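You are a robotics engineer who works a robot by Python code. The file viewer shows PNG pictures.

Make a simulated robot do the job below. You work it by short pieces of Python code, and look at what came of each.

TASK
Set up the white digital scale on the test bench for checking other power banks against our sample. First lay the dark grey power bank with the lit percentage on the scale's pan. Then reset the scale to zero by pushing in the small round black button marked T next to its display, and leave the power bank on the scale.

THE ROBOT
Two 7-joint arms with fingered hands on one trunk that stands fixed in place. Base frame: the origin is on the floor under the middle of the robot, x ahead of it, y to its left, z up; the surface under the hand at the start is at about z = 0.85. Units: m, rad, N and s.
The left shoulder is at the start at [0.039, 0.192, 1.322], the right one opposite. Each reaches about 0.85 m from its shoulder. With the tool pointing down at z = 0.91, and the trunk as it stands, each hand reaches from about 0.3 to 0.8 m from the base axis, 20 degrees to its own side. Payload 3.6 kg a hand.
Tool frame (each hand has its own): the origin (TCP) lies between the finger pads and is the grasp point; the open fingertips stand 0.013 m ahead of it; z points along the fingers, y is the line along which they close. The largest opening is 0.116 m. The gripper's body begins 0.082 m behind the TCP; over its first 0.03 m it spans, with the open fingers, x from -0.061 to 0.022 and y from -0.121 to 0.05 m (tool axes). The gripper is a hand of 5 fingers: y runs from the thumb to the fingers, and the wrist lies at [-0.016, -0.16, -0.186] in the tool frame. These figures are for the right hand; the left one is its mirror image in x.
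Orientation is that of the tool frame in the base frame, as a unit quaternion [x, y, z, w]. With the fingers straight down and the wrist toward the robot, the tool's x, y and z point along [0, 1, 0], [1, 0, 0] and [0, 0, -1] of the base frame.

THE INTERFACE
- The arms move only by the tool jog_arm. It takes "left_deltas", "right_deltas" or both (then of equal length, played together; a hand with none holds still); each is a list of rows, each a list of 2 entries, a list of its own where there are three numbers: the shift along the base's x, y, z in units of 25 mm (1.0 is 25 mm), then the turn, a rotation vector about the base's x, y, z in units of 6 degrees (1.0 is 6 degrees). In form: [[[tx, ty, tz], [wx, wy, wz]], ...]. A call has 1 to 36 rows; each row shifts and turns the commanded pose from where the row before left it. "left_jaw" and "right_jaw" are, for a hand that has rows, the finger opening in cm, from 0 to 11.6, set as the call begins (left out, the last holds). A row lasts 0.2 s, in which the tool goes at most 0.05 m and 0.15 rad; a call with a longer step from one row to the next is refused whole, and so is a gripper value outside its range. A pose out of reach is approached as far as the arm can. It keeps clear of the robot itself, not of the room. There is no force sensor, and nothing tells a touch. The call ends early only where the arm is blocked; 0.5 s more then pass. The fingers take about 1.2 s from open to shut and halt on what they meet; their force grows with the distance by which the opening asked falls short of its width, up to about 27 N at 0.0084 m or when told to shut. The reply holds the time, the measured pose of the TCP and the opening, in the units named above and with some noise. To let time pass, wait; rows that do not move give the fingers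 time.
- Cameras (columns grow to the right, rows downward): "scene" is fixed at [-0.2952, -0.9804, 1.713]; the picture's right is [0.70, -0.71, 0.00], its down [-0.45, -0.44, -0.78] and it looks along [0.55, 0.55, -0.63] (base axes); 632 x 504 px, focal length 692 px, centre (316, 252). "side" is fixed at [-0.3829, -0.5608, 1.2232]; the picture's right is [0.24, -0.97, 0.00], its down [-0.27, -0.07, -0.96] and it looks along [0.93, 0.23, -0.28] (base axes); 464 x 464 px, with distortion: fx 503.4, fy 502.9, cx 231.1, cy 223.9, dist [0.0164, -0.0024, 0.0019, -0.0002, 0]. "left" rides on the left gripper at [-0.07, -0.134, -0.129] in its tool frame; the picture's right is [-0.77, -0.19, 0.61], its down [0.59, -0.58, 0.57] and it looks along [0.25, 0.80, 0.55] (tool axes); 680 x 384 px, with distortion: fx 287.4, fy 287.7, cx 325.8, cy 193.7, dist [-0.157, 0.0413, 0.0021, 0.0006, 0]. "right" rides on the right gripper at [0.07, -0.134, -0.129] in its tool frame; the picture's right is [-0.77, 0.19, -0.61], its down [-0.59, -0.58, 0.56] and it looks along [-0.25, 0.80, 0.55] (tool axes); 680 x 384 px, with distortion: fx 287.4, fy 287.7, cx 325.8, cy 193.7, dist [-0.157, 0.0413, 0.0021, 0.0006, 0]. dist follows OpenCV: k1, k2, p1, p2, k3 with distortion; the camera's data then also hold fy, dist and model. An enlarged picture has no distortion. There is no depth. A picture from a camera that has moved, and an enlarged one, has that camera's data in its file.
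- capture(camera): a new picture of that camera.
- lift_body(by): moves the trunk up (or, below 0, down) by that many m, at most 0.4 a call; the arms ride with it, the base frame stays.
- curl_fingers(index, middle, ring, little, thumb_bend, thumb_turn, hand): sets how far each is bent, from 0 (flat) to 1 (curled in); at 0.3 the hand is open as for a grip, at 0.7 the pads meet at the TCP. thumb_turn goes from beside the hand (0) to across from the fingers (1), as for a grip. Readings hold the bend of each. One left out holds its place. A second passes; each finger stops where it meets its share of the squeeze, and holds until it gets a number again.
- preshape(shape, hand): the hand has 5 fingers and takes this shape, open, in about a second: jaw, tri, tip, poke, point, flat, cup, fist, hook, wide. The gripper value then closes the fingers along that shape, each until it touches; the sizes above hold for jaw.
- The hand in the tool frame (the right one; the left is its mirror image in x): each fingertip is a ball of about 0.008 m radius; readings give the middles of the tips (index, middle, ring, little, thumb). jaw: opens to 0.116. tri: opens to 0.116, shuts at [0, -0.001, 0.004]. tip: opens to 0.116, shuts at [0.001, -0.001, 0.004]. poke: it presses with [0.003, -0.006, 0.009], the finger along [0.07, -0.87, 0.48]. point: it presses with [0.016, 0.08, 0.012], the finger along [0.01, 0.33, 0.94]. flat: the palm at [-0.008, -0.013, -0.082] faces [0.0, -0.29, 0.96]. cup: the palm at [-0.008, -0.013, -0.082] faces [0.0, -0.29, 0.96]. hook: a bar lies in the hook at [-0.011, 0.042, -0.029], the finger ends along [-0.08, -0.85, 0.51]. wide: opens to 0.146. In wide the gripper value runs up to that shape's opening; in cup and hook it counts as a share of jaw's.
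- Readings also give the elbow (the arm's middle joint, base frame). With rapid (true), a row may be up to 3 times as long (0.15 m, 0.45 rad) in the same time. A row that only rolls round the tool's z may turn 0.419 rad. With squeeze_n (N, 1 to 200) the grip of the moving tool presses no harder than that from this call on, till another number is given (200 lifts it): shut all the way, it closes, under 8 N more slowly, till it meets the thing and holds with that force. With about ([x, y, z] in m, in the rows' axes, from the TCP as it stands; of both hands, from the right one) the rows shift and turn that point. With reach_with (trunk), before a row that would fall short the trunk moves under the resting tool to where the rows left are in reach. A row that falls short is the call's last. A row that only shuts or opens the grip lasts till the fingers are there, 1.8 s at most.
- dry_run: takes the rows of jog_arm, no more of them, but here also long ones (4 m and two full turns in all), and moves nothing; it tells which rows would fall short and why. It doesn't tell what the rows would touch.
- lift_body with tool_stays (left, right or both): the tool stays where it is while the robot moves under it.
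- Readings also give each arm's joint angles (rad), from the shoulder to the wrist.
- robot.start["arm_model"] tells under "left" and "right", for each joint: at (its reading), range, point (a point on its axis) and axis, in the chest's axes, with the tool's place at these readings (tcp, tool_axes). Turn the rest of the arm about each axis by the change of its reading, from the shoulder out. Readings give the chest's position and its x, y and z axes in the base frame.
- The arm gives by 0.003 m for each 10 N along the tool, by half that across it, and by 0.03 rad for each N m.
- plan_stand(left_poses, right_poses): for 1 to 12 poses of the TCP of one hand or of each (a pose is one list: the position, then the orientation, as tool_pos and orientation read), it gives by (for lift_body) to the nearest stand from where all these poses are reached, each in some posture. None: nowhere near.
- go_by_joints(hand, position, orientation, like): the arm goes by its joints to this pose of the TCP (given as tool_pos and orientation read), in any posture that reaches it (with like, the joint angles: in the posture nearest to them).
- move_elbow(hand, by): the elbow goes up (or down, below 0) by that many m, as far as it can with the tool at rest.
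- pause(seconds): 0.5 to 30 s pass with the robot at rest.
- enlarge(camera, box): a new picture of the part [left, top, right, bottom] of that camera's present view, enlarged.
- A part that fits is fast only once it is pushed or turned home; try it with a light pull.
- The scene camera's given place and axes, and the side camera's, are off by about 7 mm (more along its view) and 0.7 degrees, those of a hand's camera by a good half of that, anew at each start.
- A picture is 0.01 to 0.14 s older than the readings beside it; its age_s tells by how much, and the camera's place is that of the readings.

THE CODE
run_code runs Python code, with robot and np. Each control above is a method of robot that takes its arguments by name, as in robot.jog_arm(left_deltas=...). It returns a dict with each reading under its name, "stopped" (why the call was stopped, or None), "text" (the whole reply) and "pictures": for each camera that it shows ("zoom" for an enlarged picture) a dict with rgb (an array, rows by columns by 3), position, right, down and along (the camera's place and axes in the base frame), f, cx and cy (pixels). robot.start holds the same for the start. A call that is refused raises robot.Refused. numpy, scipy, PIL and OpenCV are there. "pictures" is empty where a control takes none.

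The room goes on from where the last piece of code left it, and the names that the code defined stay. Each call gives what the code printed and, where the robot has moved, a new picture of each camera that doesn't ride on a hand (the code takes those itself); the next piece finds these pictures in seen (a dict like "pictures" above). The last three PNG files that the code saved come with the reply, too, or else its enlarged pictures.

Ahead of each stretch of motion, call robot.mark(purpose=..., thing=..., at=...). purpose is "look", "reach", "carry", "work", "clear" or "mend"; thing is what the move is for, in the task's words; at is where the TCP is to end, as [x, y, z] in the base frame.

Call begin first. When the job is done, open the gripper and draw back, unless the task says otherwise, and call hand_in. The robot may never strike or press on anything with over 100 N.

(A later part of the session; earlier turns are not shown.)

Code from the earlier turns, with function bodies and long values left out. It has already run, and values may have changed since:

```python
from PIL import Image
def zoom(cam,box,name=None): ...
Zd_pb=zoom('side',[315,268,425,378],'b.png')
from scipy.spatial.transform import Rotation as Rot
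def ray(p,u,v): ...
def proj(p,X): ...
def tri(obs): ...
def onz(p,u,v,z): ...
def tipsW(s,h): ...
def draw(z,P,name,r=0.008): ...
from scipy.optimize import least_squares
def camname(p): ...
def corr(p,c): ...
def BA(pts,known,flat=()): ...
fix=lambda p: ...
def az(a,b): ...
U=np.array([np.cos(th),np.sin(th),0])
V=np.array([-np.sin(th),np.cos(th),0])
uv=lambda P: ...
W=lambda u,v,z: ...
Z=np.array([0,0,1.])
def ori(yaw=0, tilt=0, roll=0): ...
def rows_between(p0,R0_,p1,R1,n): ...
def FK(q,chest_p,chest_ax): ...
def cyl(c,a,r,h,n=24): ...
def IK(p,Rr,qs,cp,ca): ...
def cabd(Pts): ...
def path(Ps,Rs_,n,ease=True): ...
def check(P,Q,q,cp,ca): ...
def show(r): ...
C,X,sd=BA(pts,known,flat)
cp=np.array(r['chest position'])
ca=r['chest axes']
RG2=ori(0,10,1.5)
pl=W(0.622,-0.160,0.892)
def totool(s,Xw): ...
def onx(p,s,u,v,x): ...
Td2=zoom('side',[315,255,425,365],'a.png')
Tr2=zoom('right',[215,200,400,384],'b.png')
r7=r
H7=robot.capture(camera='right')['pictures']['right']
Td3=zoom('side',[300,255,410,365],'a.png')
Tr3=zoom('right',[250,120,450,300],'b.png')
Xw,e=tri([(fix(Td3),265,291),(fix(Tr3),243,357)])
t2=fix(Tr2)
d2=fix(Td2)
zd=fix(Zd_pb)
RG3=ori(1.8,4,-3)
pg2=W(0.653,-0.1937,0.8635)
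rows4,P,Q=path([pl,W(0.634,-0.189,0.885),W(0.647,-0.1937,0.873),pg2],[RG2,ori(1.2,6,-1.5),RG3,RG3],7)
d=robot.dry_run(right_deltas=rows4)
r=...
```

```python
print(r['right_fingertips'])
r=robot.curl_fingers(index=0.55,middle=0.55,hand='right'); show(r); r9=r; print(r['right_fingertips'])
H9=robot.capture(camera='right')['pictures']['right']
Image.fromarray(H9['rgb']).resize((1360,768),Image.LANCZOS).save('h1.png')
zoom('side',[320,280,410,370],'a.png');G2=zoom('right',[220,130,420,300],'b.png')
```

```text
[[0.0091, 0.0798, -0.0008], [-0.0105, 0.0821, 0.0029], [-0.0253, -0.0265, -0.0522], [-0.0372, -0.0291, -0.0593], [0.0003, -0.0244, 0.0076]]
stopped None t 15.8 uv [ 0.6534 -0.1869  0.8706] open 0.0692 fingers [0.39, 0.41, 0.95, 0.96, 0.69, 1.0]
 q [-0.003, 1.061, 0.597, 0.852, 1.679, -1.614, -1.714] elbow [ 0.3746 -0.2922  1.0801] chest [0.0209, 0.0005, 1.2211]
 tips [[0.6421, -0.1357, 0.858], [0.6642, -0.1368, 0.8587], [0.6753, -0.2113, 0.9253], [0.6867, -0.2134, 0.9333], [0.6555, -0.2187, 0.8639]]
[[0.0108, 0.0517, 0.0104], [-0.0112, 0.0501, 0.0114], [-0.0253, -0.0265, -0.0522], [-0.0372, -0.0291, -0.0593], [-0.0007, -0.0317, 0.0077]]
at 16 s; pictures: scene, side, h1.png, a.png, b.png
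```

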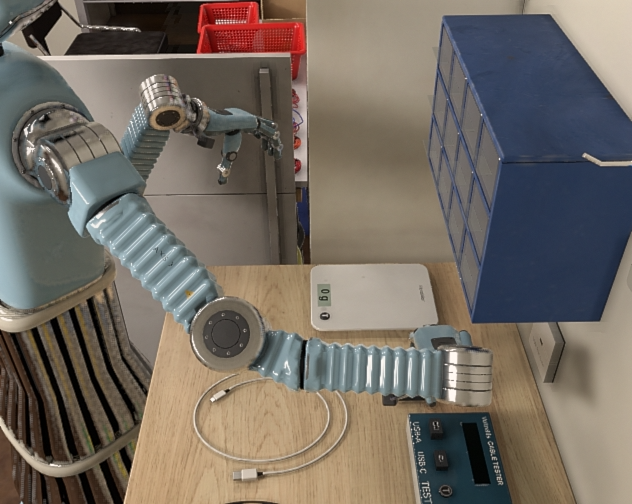

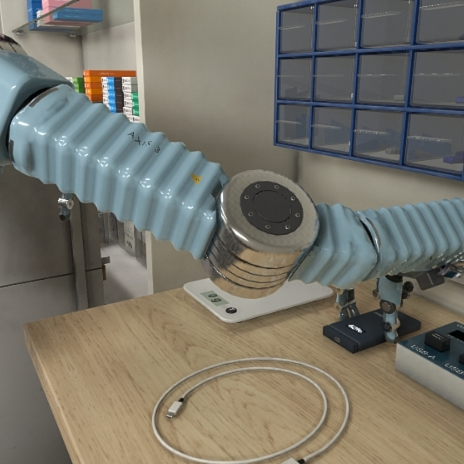

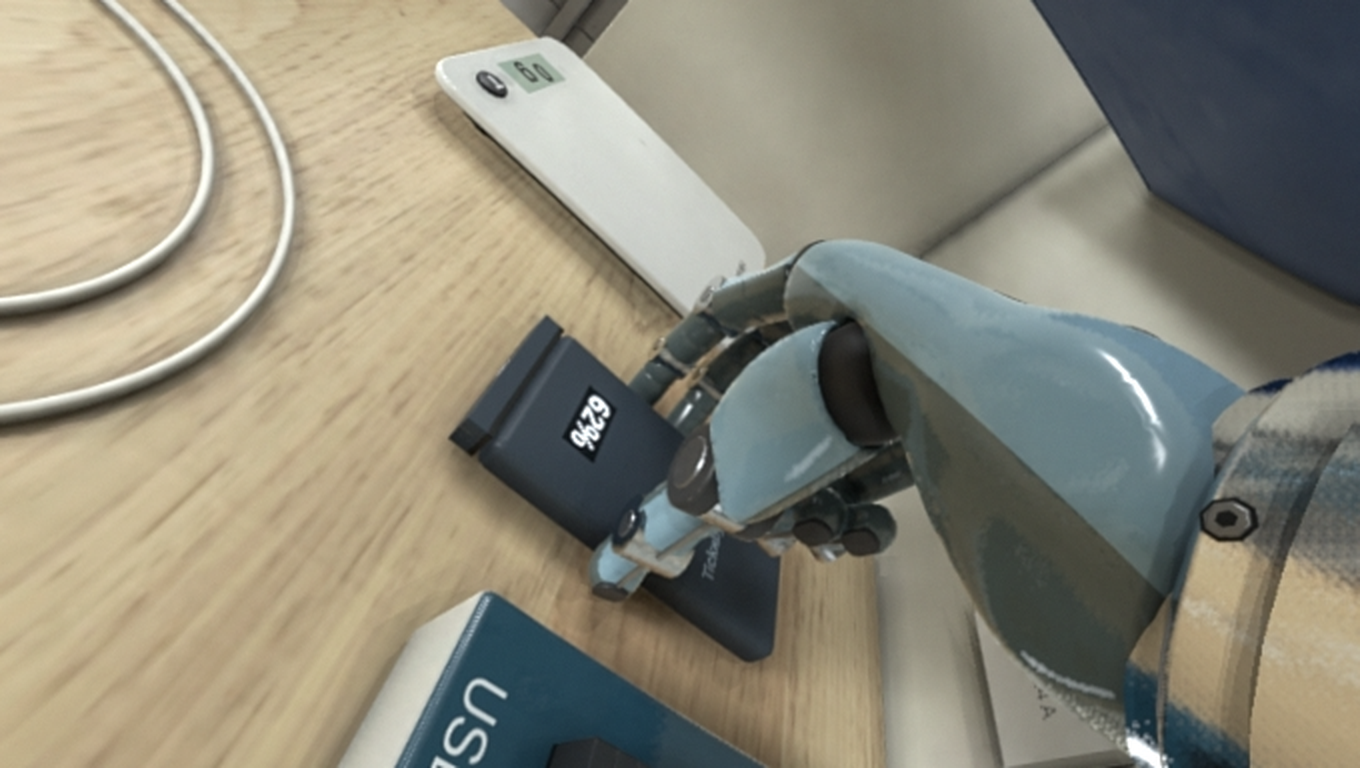

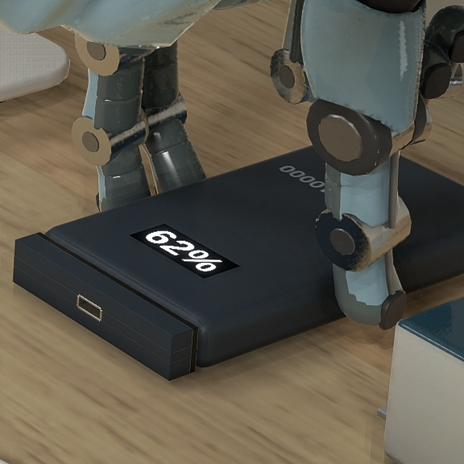

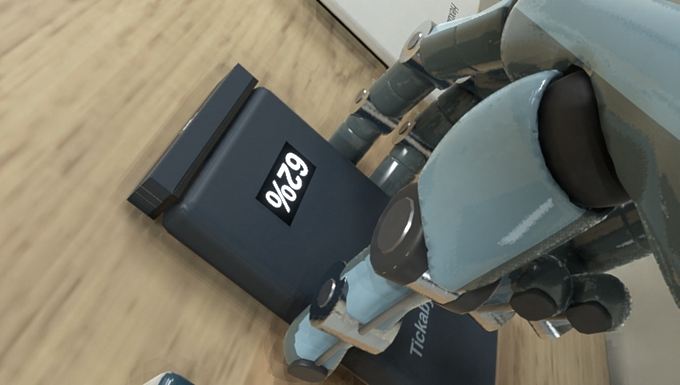

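```python
Ts=zoom('side',[320,280,410,370]); Th=zoom('right',[220,130,420,300])
Image.fromarray(Ts['rgb']).resize((928,928),Image.LANCZOS).save('a.png'); Image.fromarray(Th['rgb']).resize((1360,770),Image.LANCZOS).save('b.png')
for n,a,b in (('pd1',(130,235),(287,140)),('pd2',(164,224),(317,170)),('pd3',(240,266),(289,226)),('pd4',(206,278),(256,197)),('cap1',(17,239),(239,63)),('cap2',(172,337),(141,184)),('cap2b',(170,380),(127,199))):
    Xw,e=tri([(fix(Ts),*a),(fix(Th),*b)]); print(n,uv(Xw),e)
print((Rot.from_quat(r['right_orientation'])*RG3.inv()).as_rotvec()@np.array([U,V,Z]).T)
print([proj(fix(Ts),t)*2 for t in tipsW(r,'right')])
```

```text
pd1 [ 0.6203 -0.163   0.8634] [0.0007, 0.0007]
pd2 [ 0.6358 -0.1612  0.8614] [0.0001, 0.0001]
pd3 [ 0.6343 -0.1931  0.8631] [0.0004, 0.0004]
pd4 [ 0.6203 -0.1937  0.8638] [0.0007, 0.0007]
cap1 [ 0.5919 -0.1466  0.8623] [0.0006, 0.0006]
cap2 [ 0.5911 -0.2127  0.8616] [0.001, 0.001]
cap2b [ 0.5919 -0.2109  0.8485] [0.0004, 0.0004]
[ 0.0248 -0.0054 -0.0021]
[array([239.1433, 389.8197]), array([351.7992, 354.4748]), array([819.5738, 110.5532]), array([893.323 ,  45.7142]), array([722.4764, 563.0967])]
at 16 s; pictures: a.png, b.png
```

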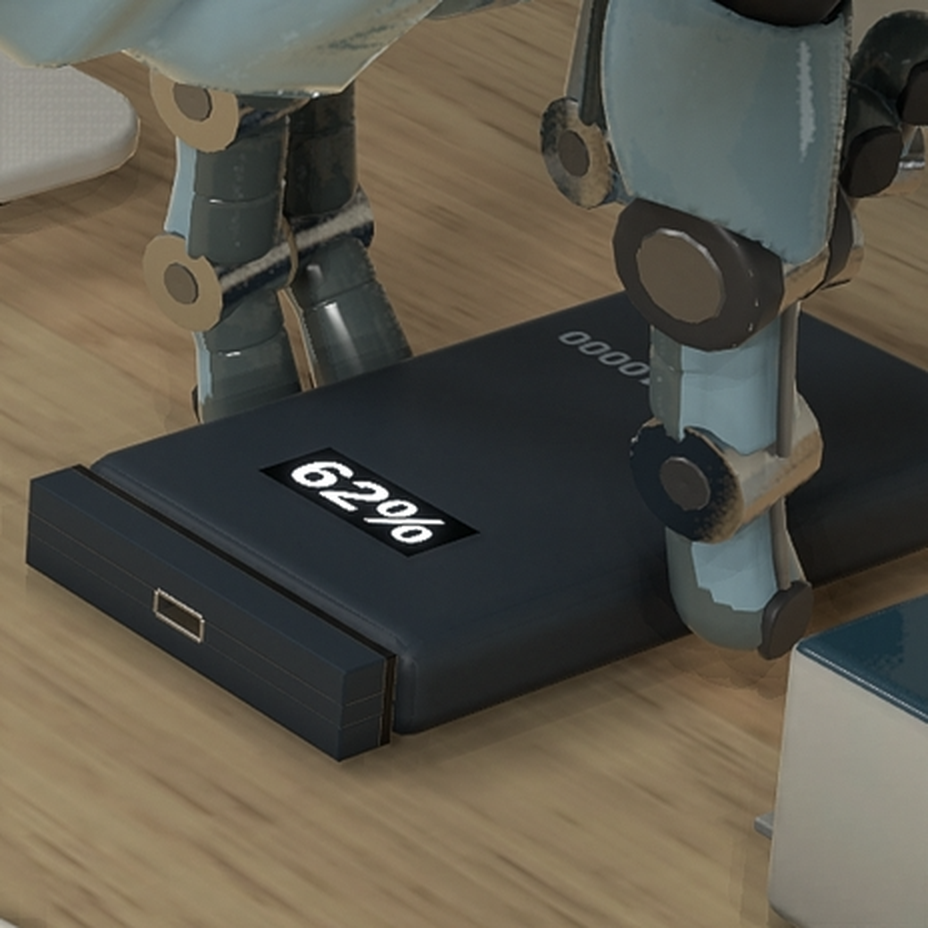

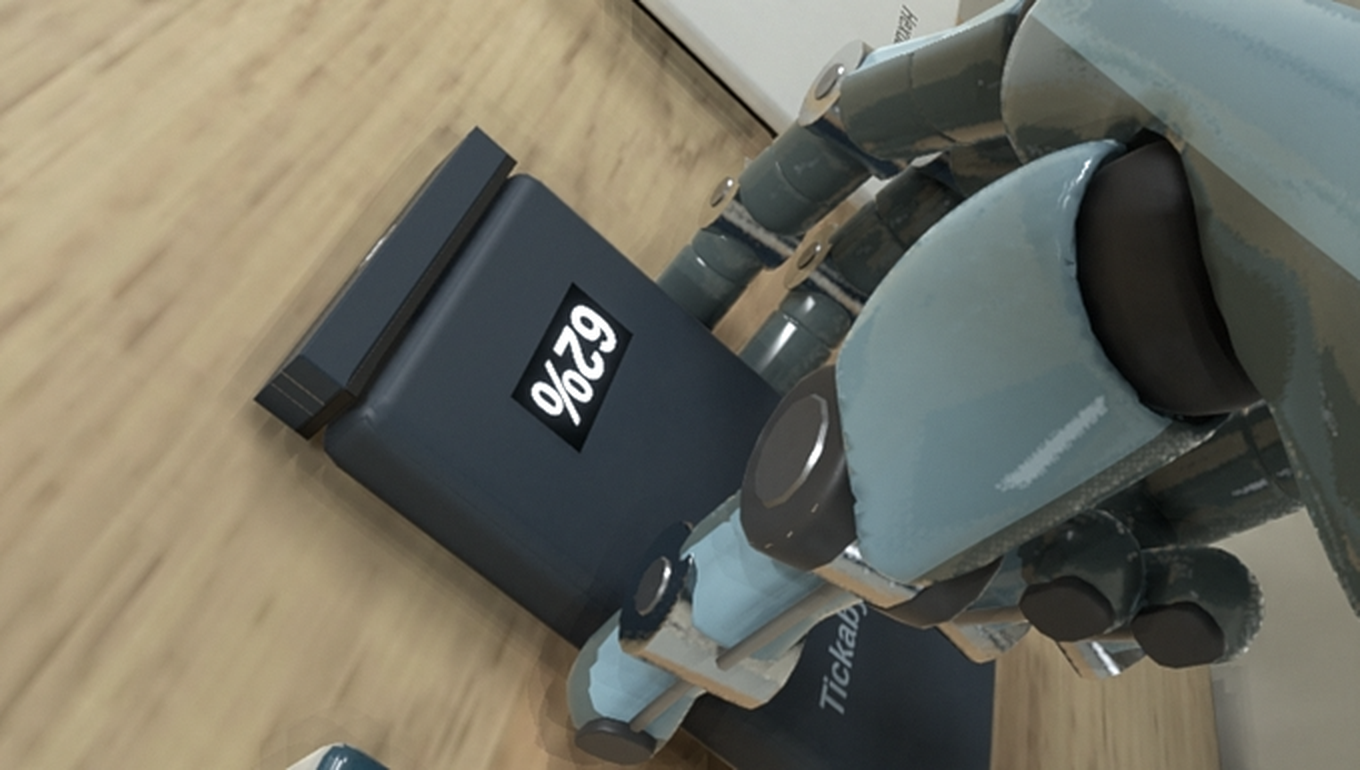

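```python
RG4=ori(1.8,4,3.5)
pg3=W(0.654,-0.1950,0.8673)
rows5,P,Q=path([pg2,pg3],[RG3,RG4],3)
d=robot.dry_run(right_deltas=rows5); print(d['text'])
if 'every row is in reach' in d['text']:
    r=robot.curl_fingers(index=0.29,middle=0.29,hand='right'); show(r); print(r['right_fingertips'])
    r=robot.jog_arm(right_deltas=rows5); show(r); print(r['right_fingertips'])
    print((Rot.from_quat(r['right_orientation'])*RG4.inv()).as_rotvec()@np.array([U,V,Z]).T)
    zoom('side',[320,280,410,370],'a.png');zoom('right',[220,130,420,300],'b.png')
```

```text
every row is in reach
right fingertips at the last pose, as now bent (base frame): [[0.348, -0.558, 0.86], [0.361, -0.577, 0.861], [0.316, -0.639, 0.92], [0.321, -0.649, 0.929], [0.297, -0.627, 0.858]]
stopped None t 17.2 uv [ 0.6534 -0.1906  0.8706] open 0.0767 fingers [0.3, 0.29, 0.95, 0.96, 0.7, 1.0]
 q [-0.002, 1.063, 0.595, 0.848, 1.674, -1.616, -1.719] elbow [ 0.3737 -0.2896  1.0807] chest [0.0212, 0.001, 1.2204]
 tips [[0.641, -0.1256, 0.8579], [0.6647, -0.1212, 0.8594], [0.6752, -0.2148, 0.9254], [0.6866, -0.2168, 0.9335], [0.6533, -0.2165, 0.864]]
[[0.0113, 0.0657, 0.0098], [-0.0125, 0.0694, 0.01], [-0.0253, -0.0265, -0.0522], [-0.0372, -0.0291, -0.0593], [0.0013, -0.0257, 0.0073]]
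stopped None t 18.3 uv [ 0.6536 -0.1926  0.8682] open 0.0838 fingers [0.28, 0.28, 0.95, 0.96, 0.69, 1.0]
 q [0.063, 1.073, 0.606, 0.674, 1.71, -1.679, -1.834] elbow [ 0.386  -0.285   1.0829] chest [0.021, -0.0003, 1.2198]
 tips [[0.6405, -0.124, 0.866], [0.6626, -0.1226, 0.8658], [0.6762, -0.2219, 0.9202], [0.6877, -0.2246, 0.9279], [0.6544, -0.221, 0.8596]]
[[0.0111, 0.0688, 0.006], [-0.011, 0.0694, 0.0078], [-0.0253, -0.0265, -0.0522], [-0.0372, -0.0291, -0.0593], [0.0007, -0.0289, 0.0067]]
[ 0.0058 -0.0001  0.0001]
at 18 s; pictures: scene, side, a.png, b.png
```

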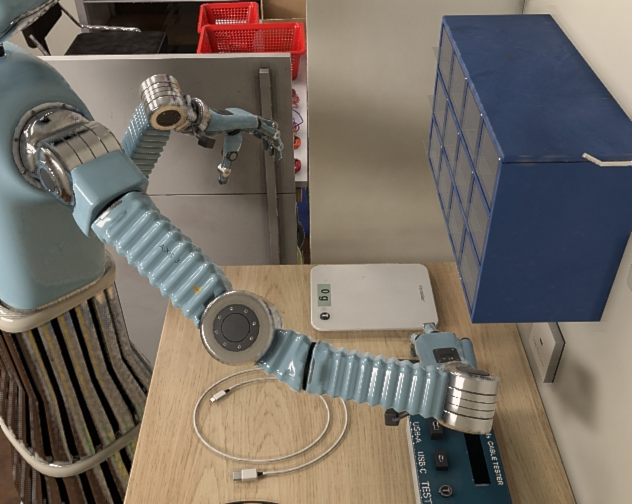

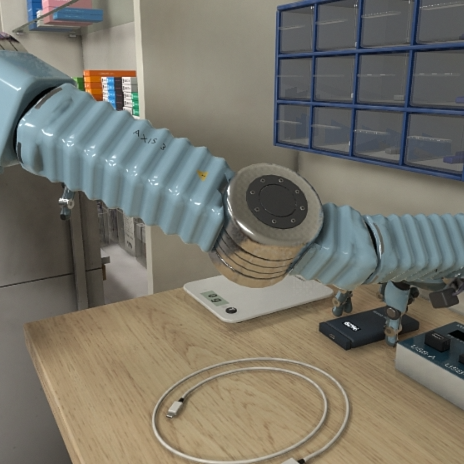

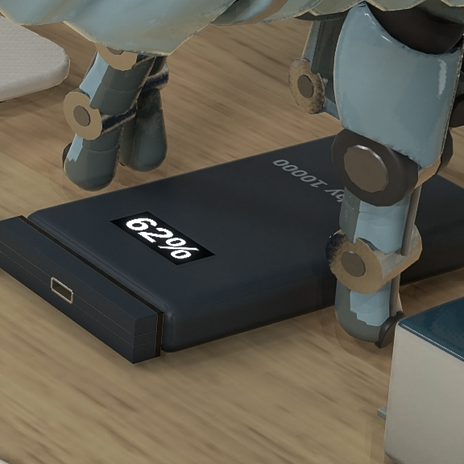

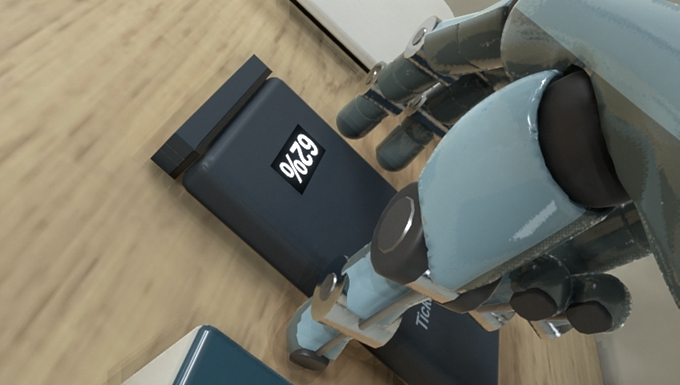

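```python
RG5=ori(1.8,4,2.3)
pg4=pg3+W(0,-0.001,-0.0003)
rows6,P,Q=path([pg3,pg4],[RG4,RG5],1)
r=robot.jog_arm(right_deltas=rows6); show(r)
r=robot.curl_fingers(index=0.55,middle=0.55,hand='right'); show(r); r10=r; print(r['right_fingertips'])
print((Rot.from_quat(r['right_orientation'])*RG5.inv()).as_rotvec()@np.array([U,V,Z]).T)
Ts=zoom('side',[320,280,410,370],'a.png');G3=zoom('right',[220,130,420,300],'b.png')
```

```text
stopped None t 19.1 uv [ 0.6554 -0.1952  0.8674] open 0.093 fingers [0.28, 0.28, 0.95, 0.96, 0.36, 1.0]
 q [0.059, 1.077, 0.597, 0.688, 1.698, -1.672, -1.822] elbow [ 0.3868 -0.282   1.0845] chest [0.021, -0.0005, 1.2198]
 tips [[0.6447, -0.1257, 0.8655], [0.6645, -0.1251, 0.8656], [0.6781, -0.2232, 0.92], [0.6896, -0.2257, 0.9278], [0.6577, -0.2339, 0.8585]]
stopped None t 20.4 uv [ 0.6552 -0.1948  0.8685] open 0.0683 fingers [0.45, 0.48, 0.95, 0.96, 0.37, 0.99]
 q [0.058, 1.075, 0.599, 0.691, 1.7, -1.672, -1.822] elbow [ 0.3865 -0.2827  1.0867] chest [0.0211, -0.0003, 1.2198]
 tips [[0.6452, -0.1519, 0.8602], [0.6645, -0.155, 0.8605], [0.6778, -0.2228, 0.9212], [0.6893, -0.2253, 0.929], [0.6578, -0.2362, 0.8587]]
[[0.0091, 0.0429, 0.0095], [-0.01, 0.0391, 0.0104], [-0.0253, -0.0265, -0.0522], [-0.0372, -0.0291, -0.0593], [-0.0005, -0.0418, 0.0081]]
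[ 0.0033 -0.0011  0.0026]
at 20 s; pictures: scene, side, a.png, b.png
```

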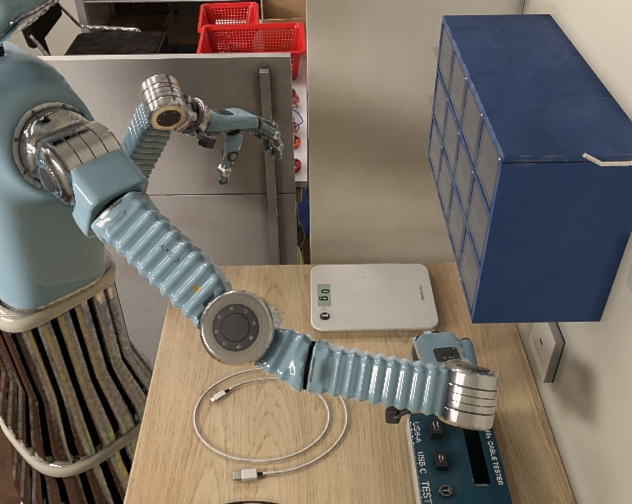

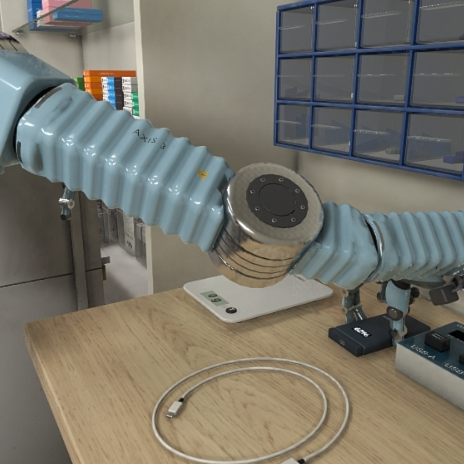

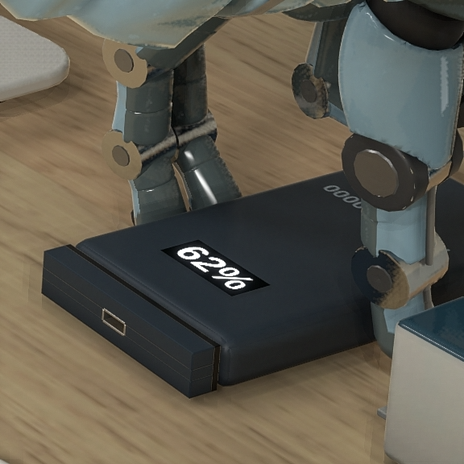

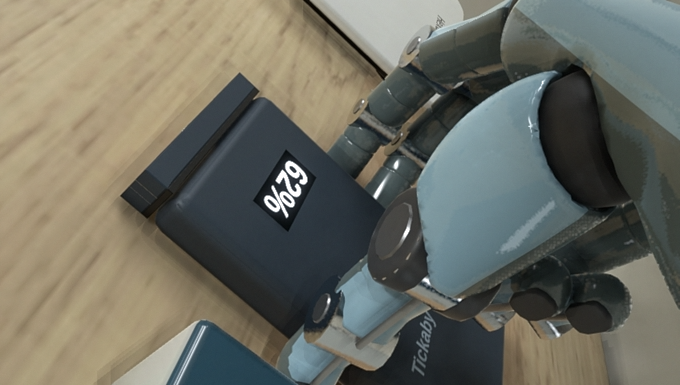

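```python
robot.mark(purpose='carry',thing='dark grey power bank',at=list(map(float,W(0.595,0.0155,0.885))))
pl2=W(0.640,-0.194,0.892)
rows7,P,Q=path([pg4,W(0.652,-0.196,0.879),pl2],[RG5]*3,6)
check(P,Q,np.array(r['right_joint angles']),cp,ca)
r=robot.jog_arm(right_deltas=rows7); show(r); r11=r; print(r['right_fingertips'])
Ts=zoom('side',[310,260,430,380],'a.png');G4=zoom('right',[220,130,420,300],'b.png')
```

```text
wrist clearance [0.046 0.043 0.039 0.035 0.032 0.03  0.029] [-0.06  1.05  0.67  0.9   1.74 -1.67 -1.69]
stopped None t 22.0 uv [ 0.6398 -0.1941  0.892 ] open 0.068 fingers [0.47, 0.48, 0.95, 0.96, 0.37, 0.99]
 q [-0.068, 1.052, 0.679, 0.906, 1.74, -1.672, -1.689] elbow [ 0.3615 -0.3038  1.0781] chest [0.0211, -0.0007, 1.2198]
 tips [[0.6295, -0.1525, 0.8853], [0.6483, -0.1549, 0.8831], [0.6624, -0.2223, 0.9446], [0.6739, -0.2248, 0.9523], [0.6416, -0.2366, 0.8823]]
[[0.0095, 0.0416, 0.0079], [-0.009, 0.0385, 0.0113], [-0.0253, -0.0265, -0.0522], [-0.0372, -0.0291, -0.0593], [0.0001, -0.0429, 0.0078]]
at 22 s; pictures: scene, side, a.png, b.png
```

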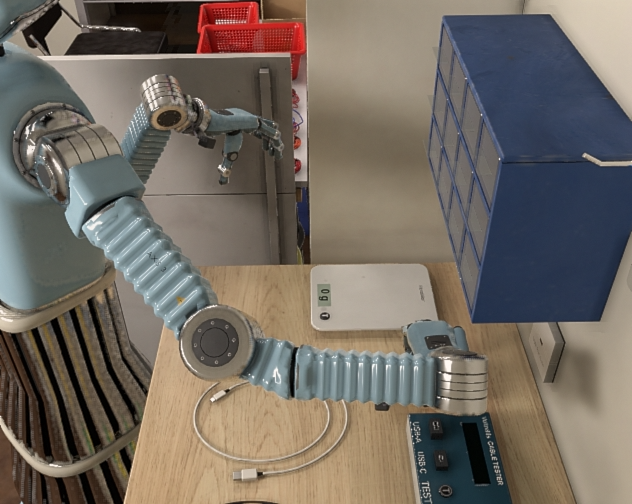

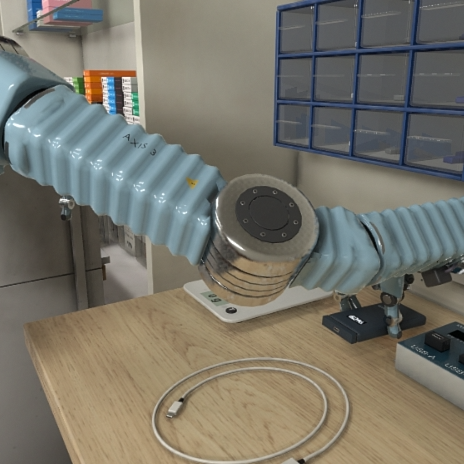

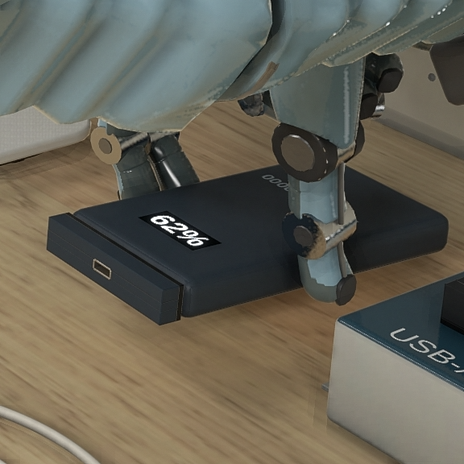

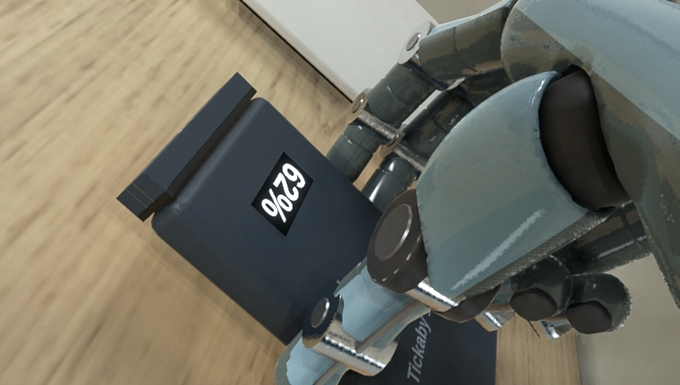

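```python
# model points of the bank (bench coordinates at the start, centred)
c0=np.array([0.671,-0.1653,0.857])
M={k:uv(X[k])-c0 for k in ('pd1','pd2','pd3','pd4','cap1','cap2','cap2b','zero','Tick')}
M['cap1b']=M['cap1']*[1,1,0]+[0,0,M['cap2b'][2]]
def fitbank(obs,x0):
    def f(x):
        Rb=Rot.from_rotvec(x[3:]); out=[]
        for p,k,a,b in obs:
            Xw=W(*(x[:3]+Rb.apply(M[k]))); d=(Xw-p['position'])@p['along']
            out+=list((proj(fix(p),Xw)-[a,b])/p['f']*d*1000)
        return np.array(out)
    s=least_squares(f,x0); print('rms mm',np.sqrt(np.mean(s.fun**2)).round(2),'centre',s.x[:3],'rot deg (u,v,z)',np.degrees(s.x[3:]).round(1)); return s.x
obs=[(Ts,'pd1',138,217),(Ts,'pd2',164,210),(Ts,'pd3',221,243),(Ts,'pd4',194,251),(Ts,'cap1',49,217),(Ts,'cap1b',46,249),(Ts,'cap2',162,293),(Ts,'cap2b',160,324),(Ts,'zero',268,178),
(G4,'pd1',283,151),(G4,'pd2',313,180),(G4,'pd3',285,236),(G4,'pd4',251,205),(G4,'cap1',236,72),(G4,'cap2',130,185),(G4,'cap2b',116,198),(G4,'Tick',415,378)]
xb=fitbank(obs,np.array([0.645,-0.195,0.88,0,0,0]))
G3b=[(G3,'pd1',286,149),(G3,'pd2',317,177),(G3,'pd3',288,231),(G3,'pd4',254,200),(G3,'cap1',240,72),(G3,'cap2',135,180),(G3,'cap2b',121,196),(G3,'Tick',419,372)]
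fitbank(G3b,np.array([0.66,-0.195,0.857,0,0,0]))
fitbank([o for o in obs if o[0] is G4],xb);
```

```text
rms mm 0.78 centre [ 0.645  -0.196   0.8808] rot deg (u,v,z) [ 0.5  1.4 -2.7]
rms mm 0.77 centre [ 0.6607 -0.1924  0.8587] rot deg (u,v,z) [ 2.8 -1.6 -3.7]
rms mm 0.85 centre [ 0.6453 -0.1954  0.8817] rot deg (u,v,z) [ 2.5 -0.1 -2.8]
at 22 s; pictures: none, as the robot has not moved
```

```python
RP=ori(4.5,5.0,2.0)
pp=W(0.596,0.0175,0.8845)
robot.mark(purpose='carry',thing='dark grey power bank',at=list(map(float,pp)))
rows8,P,Q=path([pl2,W(0.615,-0.175,0.902),W(0.598,-0.12,0.908),W(0.596,-0.03,0.907),W(0.596,0.012,0.899),W(0.596,0.0175,0.890)],[RG5,RG5,ori(3,4.5,2.2),RP,RP,RP],16)
rows8+=path([W(0.596,0.0175,0.890),pp],[RP,RP],3,ease=False)[0]
check(P,Q,np.array(r['right_joint angles']),cp,ca)
d=robot.dry_run(right_deltas=rows8); print(d['text'])
if 'every row is in reach' in d['text']:
    r=robot.jog_arm(right_deltas=rows8); show(r); r12=r; print(r['right_fingertips'])
    Ts=zoom('side',[190,215,340,335],'a.png');G5=zoom('right',[130,80,420,300],'b.png'); Sc=zoom('scene',[295,240,445,350],'c.png')
```

```text
wrist clearance [0.029 0.026 0.024 0.024 0.027 0.025 0.019 0.023 0.026 0.026 0.025 0.023
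 0.022 0.022 0.024 0.027 0.033] [ 0.02  0.84  0.44  1.55  1.57 -1.39 -1.18]
every row is in reach
right fingertips at the last pose, as now bent (base frame): [[0.451, -0.375, 0.878], [0.463, -0.39, 0.876], [0.429, -0.447, 0.938], [0.434, -0.456, 0.947], [0.404, -0.444, 0.876]]
stopped None t 26.0 uv [0.5967 0.018  0.8862] open 0.068 fingers [0.47, 0.48, 0.95, 0.96, 0.37, 0.99]
 q [0.003, 0.846, 0.422, 1.552, 1.583, -1.361, -1.183] elbow [ 0.3487 -0.2652  1.017 ] chest [0.021, -0.0003, 1.2196]
 tips [[0.5846, 0.0591, 0.8791], [0.6035, 0.0576, 0.8772], [0.6196, -0.0089, 0.9393], [0.631, -0.0109, 0.9473], [0.6007, -0.0244, 0.8767]]
[[0.0095, 0.0416, 0.0079], [-0.009, 0.0385, 0.0113], [-0.0253, -0.0265, -0.0522], [-0.0372, -0.0291, -0.0593], [0.0001, -0.0429, 0.0078]]
at 26 s; pictures: scene, side, a.png, b.png, c.png
```

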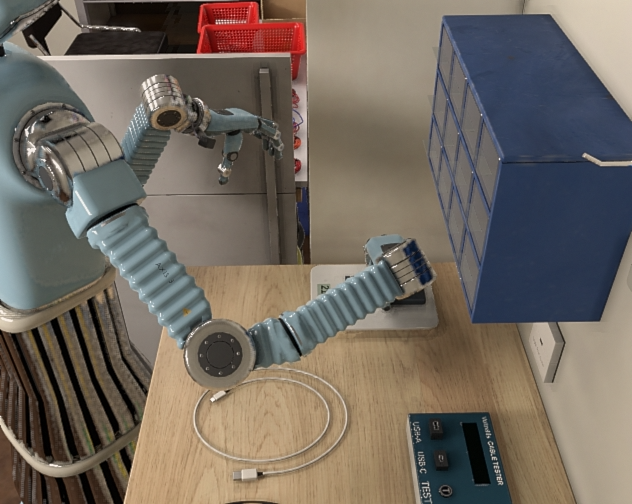

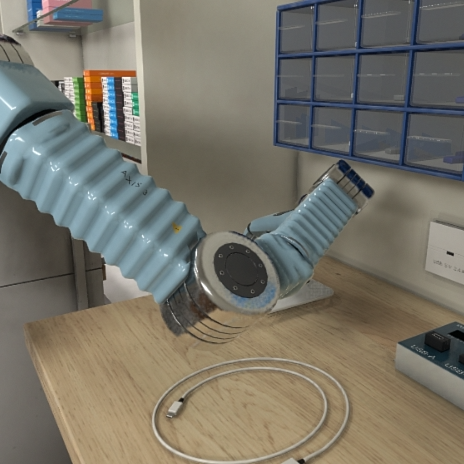

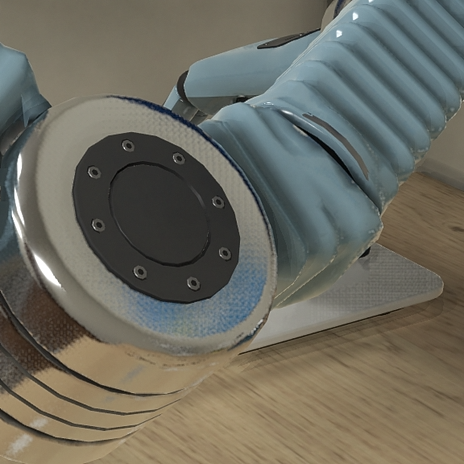

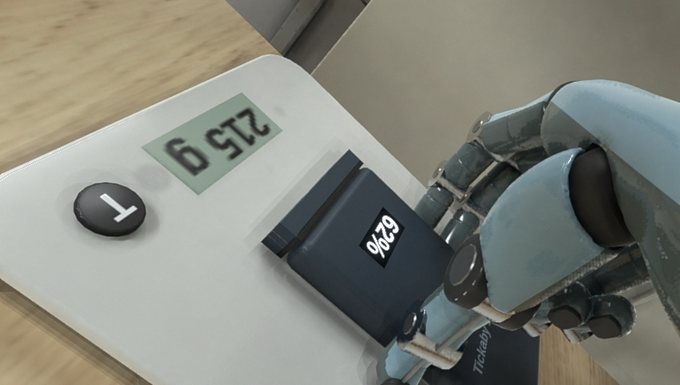

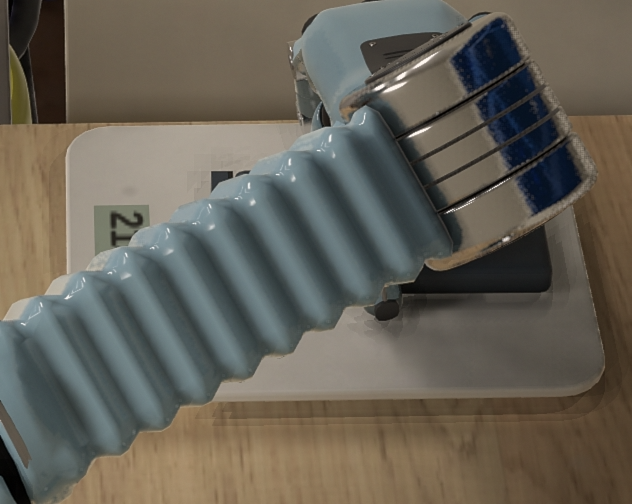

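```python
robot.mark(purpose='clear',thing='dark grey power bank',at=list(map(float,W(0.56,-0.04,0.94))))
r=robot.curl_fingers(index=0.3,middle=0.3,thumb_bend=0.3,hand='right'); show(r); r13=r; print(r['right_fingertips'])
G6=zoom('right',[130,80,420,300],'b.png'); Tb=zoom('right',[140,110,270,230],'a.png')
print({k:proj(fix(Tb),X[k]).round(1).tolist() for k in ('d1','d2','d3','d4','T')})
```

```text
stopped None t 27.2 uv [0.5967 0.0178 0.8857] open 0.1233 fingers [0.3, 0.3, 0.95, 0.96, 0.37, 1.0]
 q [0.003, 0.848, 0.422, 1.552, 1.583, -1.363, -1.183] elbow [ 0.3487 -0.2652  1.017 ] chest [0.0211, -0.0003, 1.2196]
 tips [[0.5822, 0.0834, 0.8819], [0.6016, 0.0855, 0.8837], [0.6195, -0.0089, 0.9389], [0.631, -0.0109, 0.9469], [0.6069, -0.0538, 0.8818]]
[[0.0097, 0.0664, 0.0054], [-0.0099, 0.067, 0.0053], [-0.0253, -0.0265, -0.0522], [-0.0372, -0.0291, -0.0593], [-0.0044, -0.0723, 0.0016]]
{'d1': [368.4, 67.8], 'd2': [444.7, 138.7], 'd3': [289.0, 259.1], 'd4': [181.8, 169.3], 'T': [132.7, 278.1]}
at 27 s; pictures: scene, side, b.png, a.png
```

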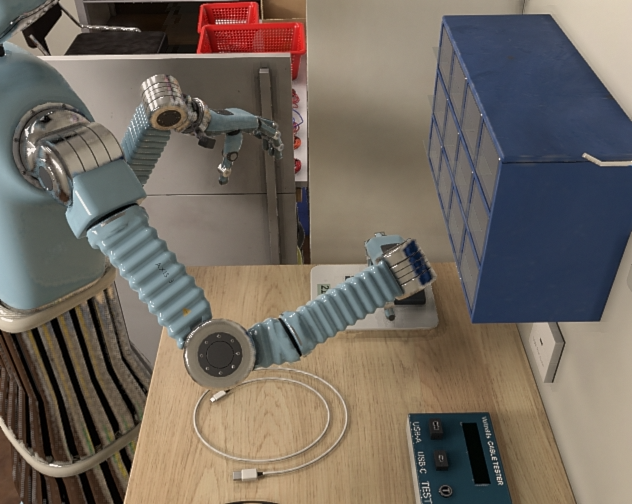

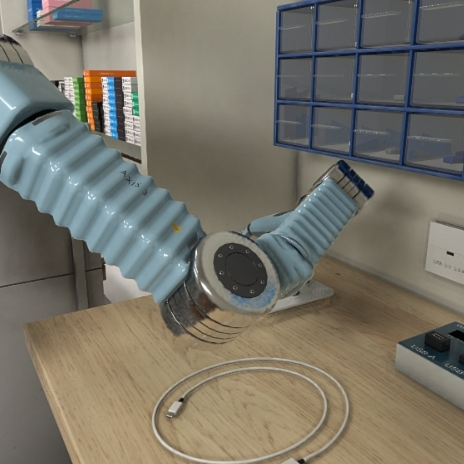

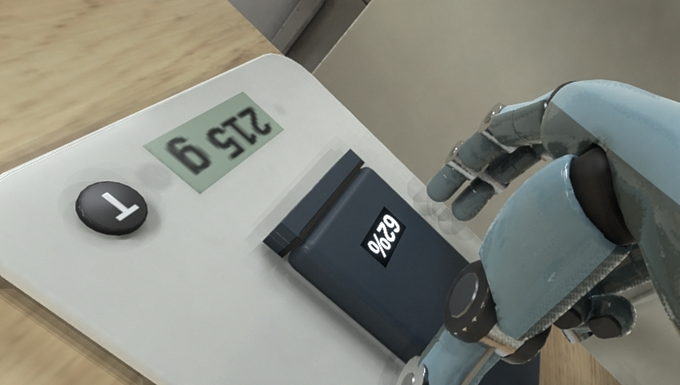

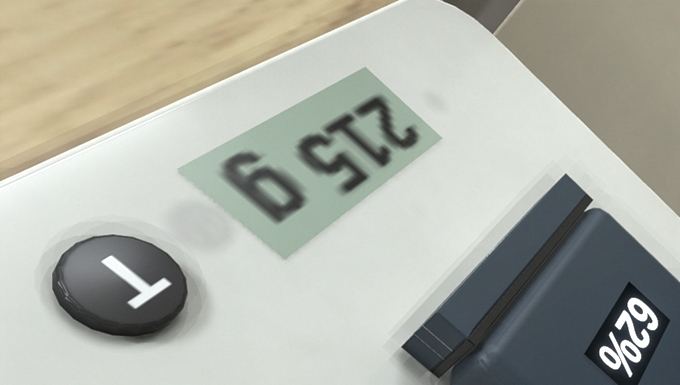

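```python
RB=ori(0,0,-14)
Tw=X['T'].copy(); print(uv(Tw))
ballT=np.array([0.016,0.0774,0.0045])
ph=Tw+np.array([0,0,0.008+0.028])-RB.apply(ballT); print(uv(ph))
rows9,P,Q=path([pp,W(0.580,0.0175,0.910),W(0.55,-0.03,0.93),ph],[RP,RP,ori(3,3,-4),RB],10)
check(P,Q,np.array(r['right_joint angles']),cp,ca)
for i in (0,1,4): print(np.array([uv(p+q_.apply(r13['right_fingertips'][i])) for p,q_ in zip(P,Q)]).round(3).tolist())
d=robot.dry_run(right_deltas=rows9); print(d['text'])
if 'every row is in reach' in d['text']:
    robot.mark(purpose='reach',thing='black button marked T',at=list(map(float,ph)))
    r=robot.jog_arm(right_deltas=rows9); show(r)
    r=robot.preshape(shape='point',hand='right'); show(r); r14=r; print(r['right_fingertips'])
    H14=robot.capture(camera='right')['pictures']['right']
    Image.fromarray(H14['rgb']).resize((1360,768),Image.LANCZOS).save('h1.png')
    zoom('side',[170,220,300,350],'a.png'); zoom('scene',[280,235,450,350],'c.png')
```

```text
[ 0.4947 -0.0398  0.8688]
[ 0.5107 -0.1138  0.9279]
wrist clearance [0.035 0.031 0.031 0.029 0.032 0.042 0.053 0.062 0.069 0.074 0.077] [-0.42  0.93  0.72  1.93  1.6  -1.53 -0.91]
[[0.581, 0.083, 0.881], [0.575, 0.085, 0.892], [0.565, 0.083, 0.906], [0.557, 0.071, 0.914], [0.546, 0.052, 0.919], [0.535, 0.031, 0.919], [0.525, 0.01, 0.916], [0.516, -0.01, 0.913], [0.509, -0.028, 0.91], [0.504, -0.042, 0.908], [0.501, -0.051, 0.907]]
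[[0.601, 0.085, 0.882], [0.594, 0.087, 0.894], [0.585, 0.085, 0.908], [0.577, 0.073, 0.915], [0.566, 0.054, 0.92], [0.555, 0.032, 0.92], [0.544, 0.011, 0.917], [0.536, -0.009, 0.914], [0.529, -0.027, 0.911], [0.524, -0.041, 0.908], [0.521, -0.05, 0.907]]
[[0.606, -0.054, 0.881], [0.599, -0.052, 0.892], [0.59, -0.054, 0.906], [0.581, -0.066, 0.918], [0.568, -0.085, 0.929], [0.555, -0.106, 0.934], [0.543, -0.127, 0.937], [0.533, -0.146, 0.94], [0.525, -0.163, 0.942], [0.519, -0.176, 0.943], [0.515, -0.184, 0.944]]
every row is in reach
right fingertips at the last pose, as now bent (base frame): [[0.316, -0.393, 0.908], [0.329, -0.406, 0.908], [0.286, -0.471, 0.985], [0.293, -0.479, 0.994], [0.23, -0.495, 0.945]]
stopped None t 29.7 uv [ 0.5113 -0.1133  0.9278] open 0.1144 fingers [0.3, 0.3, 0.95, 0.96, 0.36, 1.0]
 q [-0.433, 0.937, 0.73, 1.936, 1.602, -1.525, -0.908] elbow [ 0.2793 -0.3569  1.0728] chest [0.021, -0.0003, 1.2196]
 tips [[0.5015, -0.0502, 0.9065], [0.5211, -0.0496, 0.9065], [0.5364, -0.1264, 0.985], [0.5482, -0.1272, 0.9925], [0.5146, -0.1755, 0.9382]]
stopped None t 31.3 uv [ 0.5113 -0.1135  0.928 ] open 0.0 point [0.21, 0.98, 0.98, 0.95, 0.94, 0.84]
 q [-0.433, 0.939, 0.728, 1.936, 1.6, -1.525, -0.906] elbow [ 0.2793 -0.3569  1.0728] chest [0.0209, -0.0002, 1.2196]
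 tips [[0.4953, -0.0341, 0.9064], [0.5216, -0.1277, 0.9844], [0.5374, -0.13, 0.9912], [0.5477, -0.1303, 0.9904], [0.4909, -0.0742, 0.9558]]
[[0.016, 0.0822, 0.0015], [-0.0105, -0.0275, -0.0512], [-0.0264, -0.0314, -0.0572], [-0.0367, -0.0315, -0.0563], [0.0203, 0.0313, -0.0366]]
at 31 s; pictures: scene, side, h1.png, a.png, c.png
```

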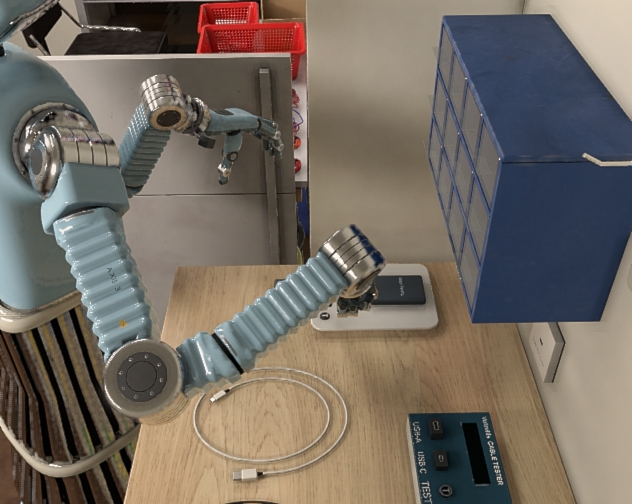

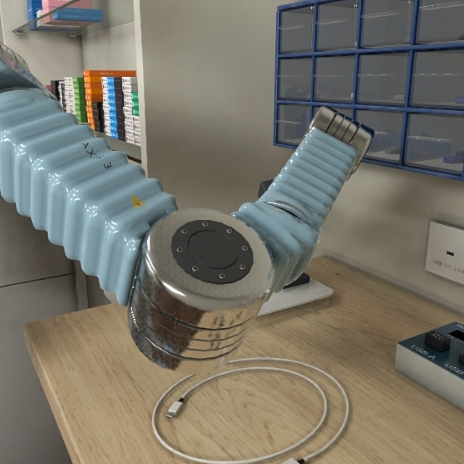

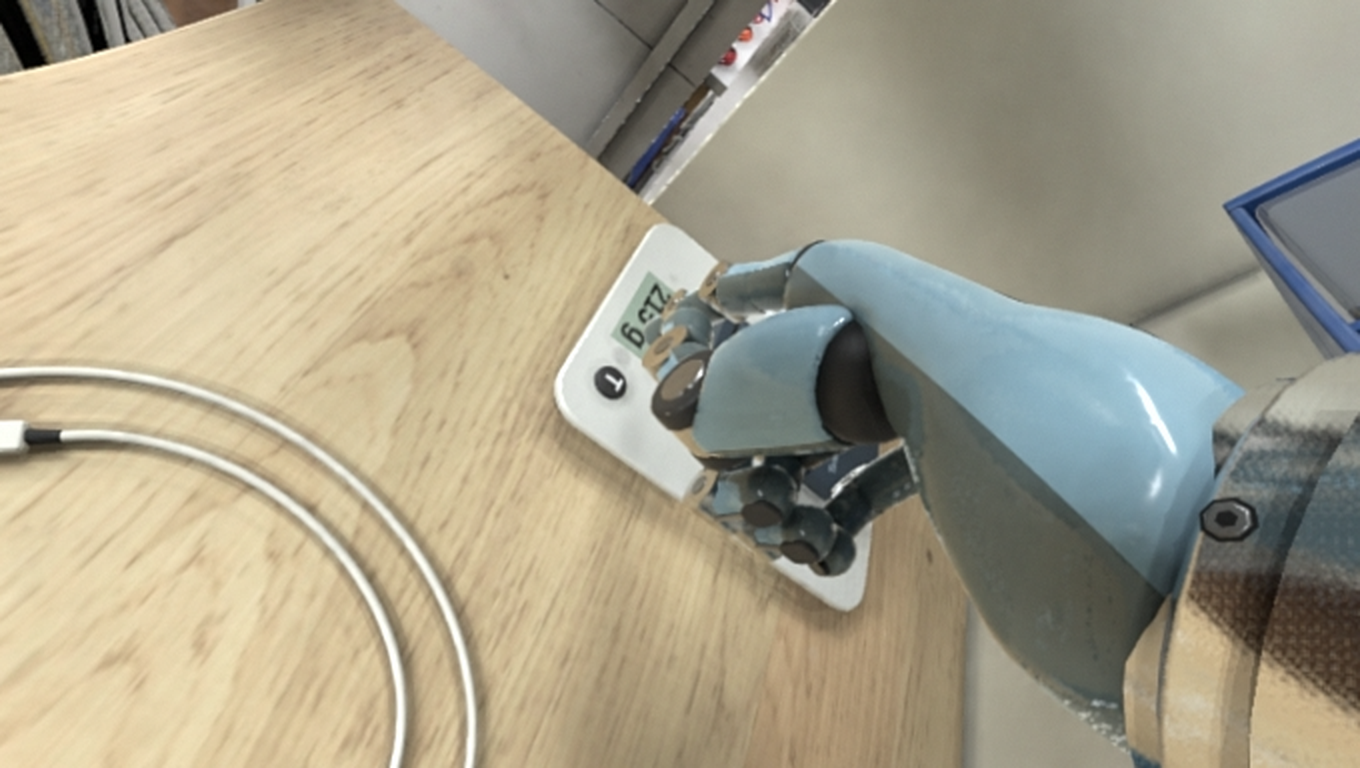

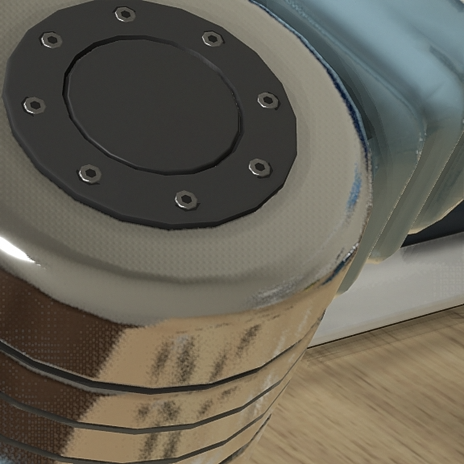

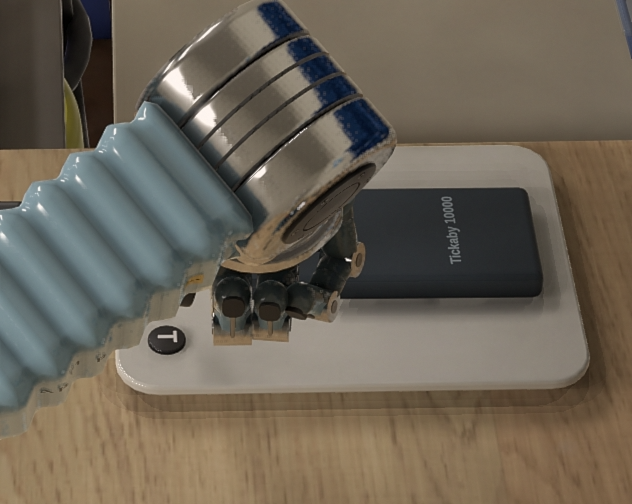

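```python
print('T predicted in H14 (2x)',proj(fix(H14),Tw)*2, 'seen (611,382) ->',uv(onz(fix(H14),305.8,191,0.869)), uv(onz(fix(Tb),124,280,0.869)))
tip=tipsW(r14,'right')[0]
dlt=Tw+np.array([0,0,0.008+0.006])-tip; print(uv(dlt))
robot.mark(purpose='work',thing='black button marked T',at=list(map(float,ph+dlt-np.array([0,0,0.010]))))
rows10,P,Q=path([ph,ph+dlt],[RB,RB],4)
r=robot.jog_arm(right_deltas=rows10); show(r); print(r['right_fingertips']); ph2=ph+dlt
zoom('right',[280,130,400,230],'a.png'); zoom('scene',[295,265,385,340],'c.png');
```

```text
T predicted in H14 (2x) [609.8771 379.1614] seen (611,382) -> [ 0.4961 -0.0408  0.869 ] [ 0.4943 -0.0412  0.869 ]
[-0.0007 -0.0057 -0.0237]
stopped None t 32.7 uv [ 0.5093 -0.1179  0.9054] open 0.1078 point [0.23, 1.0, 1.0, 1.0, 1.0, 0.87]
 q [-0.44, 0.902, 0.693, 1.908, 1.569, -1.497, -0.963] elbow [ 0.2739 -0.3566  1.0584] chest [0.0209, -0.0002, 1.2196]
 tips [[0.493, -0.0439, 0.8825], [0.519, -0.1311, 0.9651], [0.5352, -0.1333, 0.9712], [0.5474, -0.1339, 0.9765], [0.4916, -0.0797, 0.9345]]
[[0.0164, 0.0773, 0.0041], [-0.01, -0.0273, -0.0547], [-0.0262, -0.0309, -0.0599], [-0.0385, -0.0328, -0.0649], [0.0176, 0.0299, -0.0376]]
at 33 s; pictures: scene, side, a.png, c.png
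```

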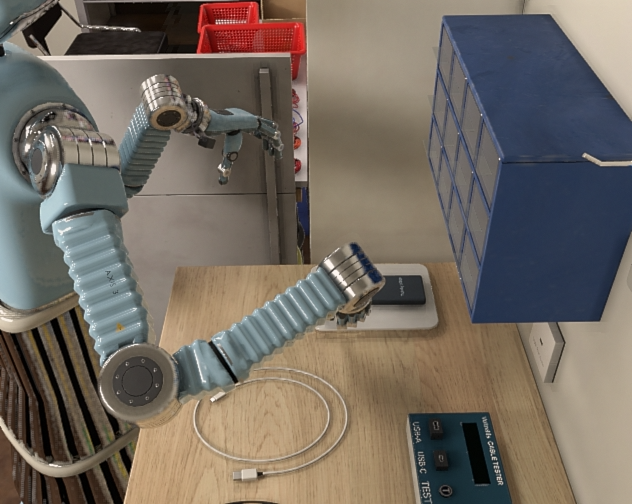

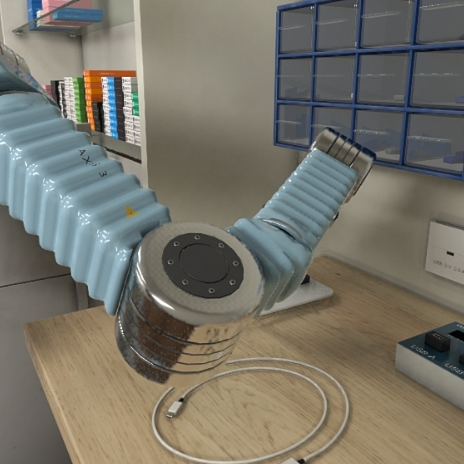

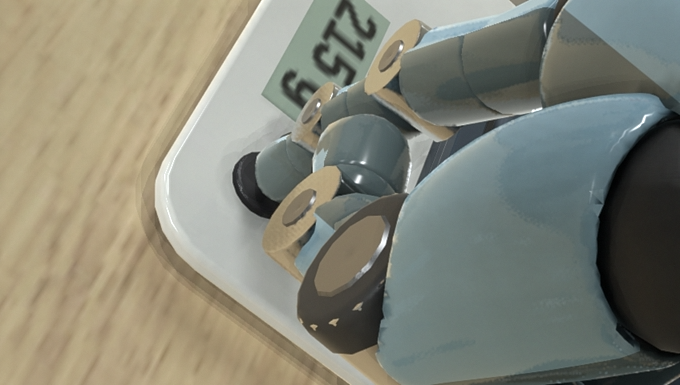

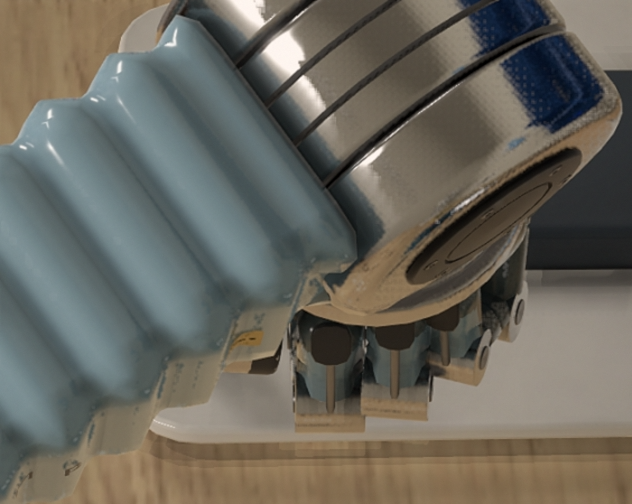

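```python
steps=[W(0.0017,0.0034,-0.003),W(0,0,-0.003),W(0,0,-0.002),W(0,0,-0.002)]
r=robot.jog_arm(right_deltas=[[list(map(float,s/0.025)),[0,0,0]] for s in steps]); show(r); print(r['right_fingertips'])
ph3=ph2+sum(steps); print('commanded',uv(ph3))
zoom('right',[280,120,400,230],'a.png');
```

```text
stopped None t 33.8 uv [ 0.5115 -0.115   0.8962] open 0.0 point [0.23, 1.0, 1.0, 1.0, 1.0, 0.87]
 q [-0.424, 0.894, 0.67, 1.888, 1.562, -1.485, -0.979] elbow [ 0.2736 -0.355   1.0604] chest [0.0205, 0.0, 1.2196]
 tips [[0.495, -0.0408, 0.8743], [0.5214, -0.1288, 0.9558], [0.5376, -0.1311, 0.9617], [0.5499, -0.1318, 0.967], [0.4937, -0.0772, 0.9258]]
[[0.0164, 0.0773, 0.0041], [-0.01, -0.0273, -0.0547], [-0.0262, -0.0309, -0.0599], [-0.0385, -0.0328, -0.0649], [0.0176, 0.0299, -0.0376]]
commanded [ 0.5117 -0.1161  0.8942]
at 34 s; pictures: scene, side, a.png
```

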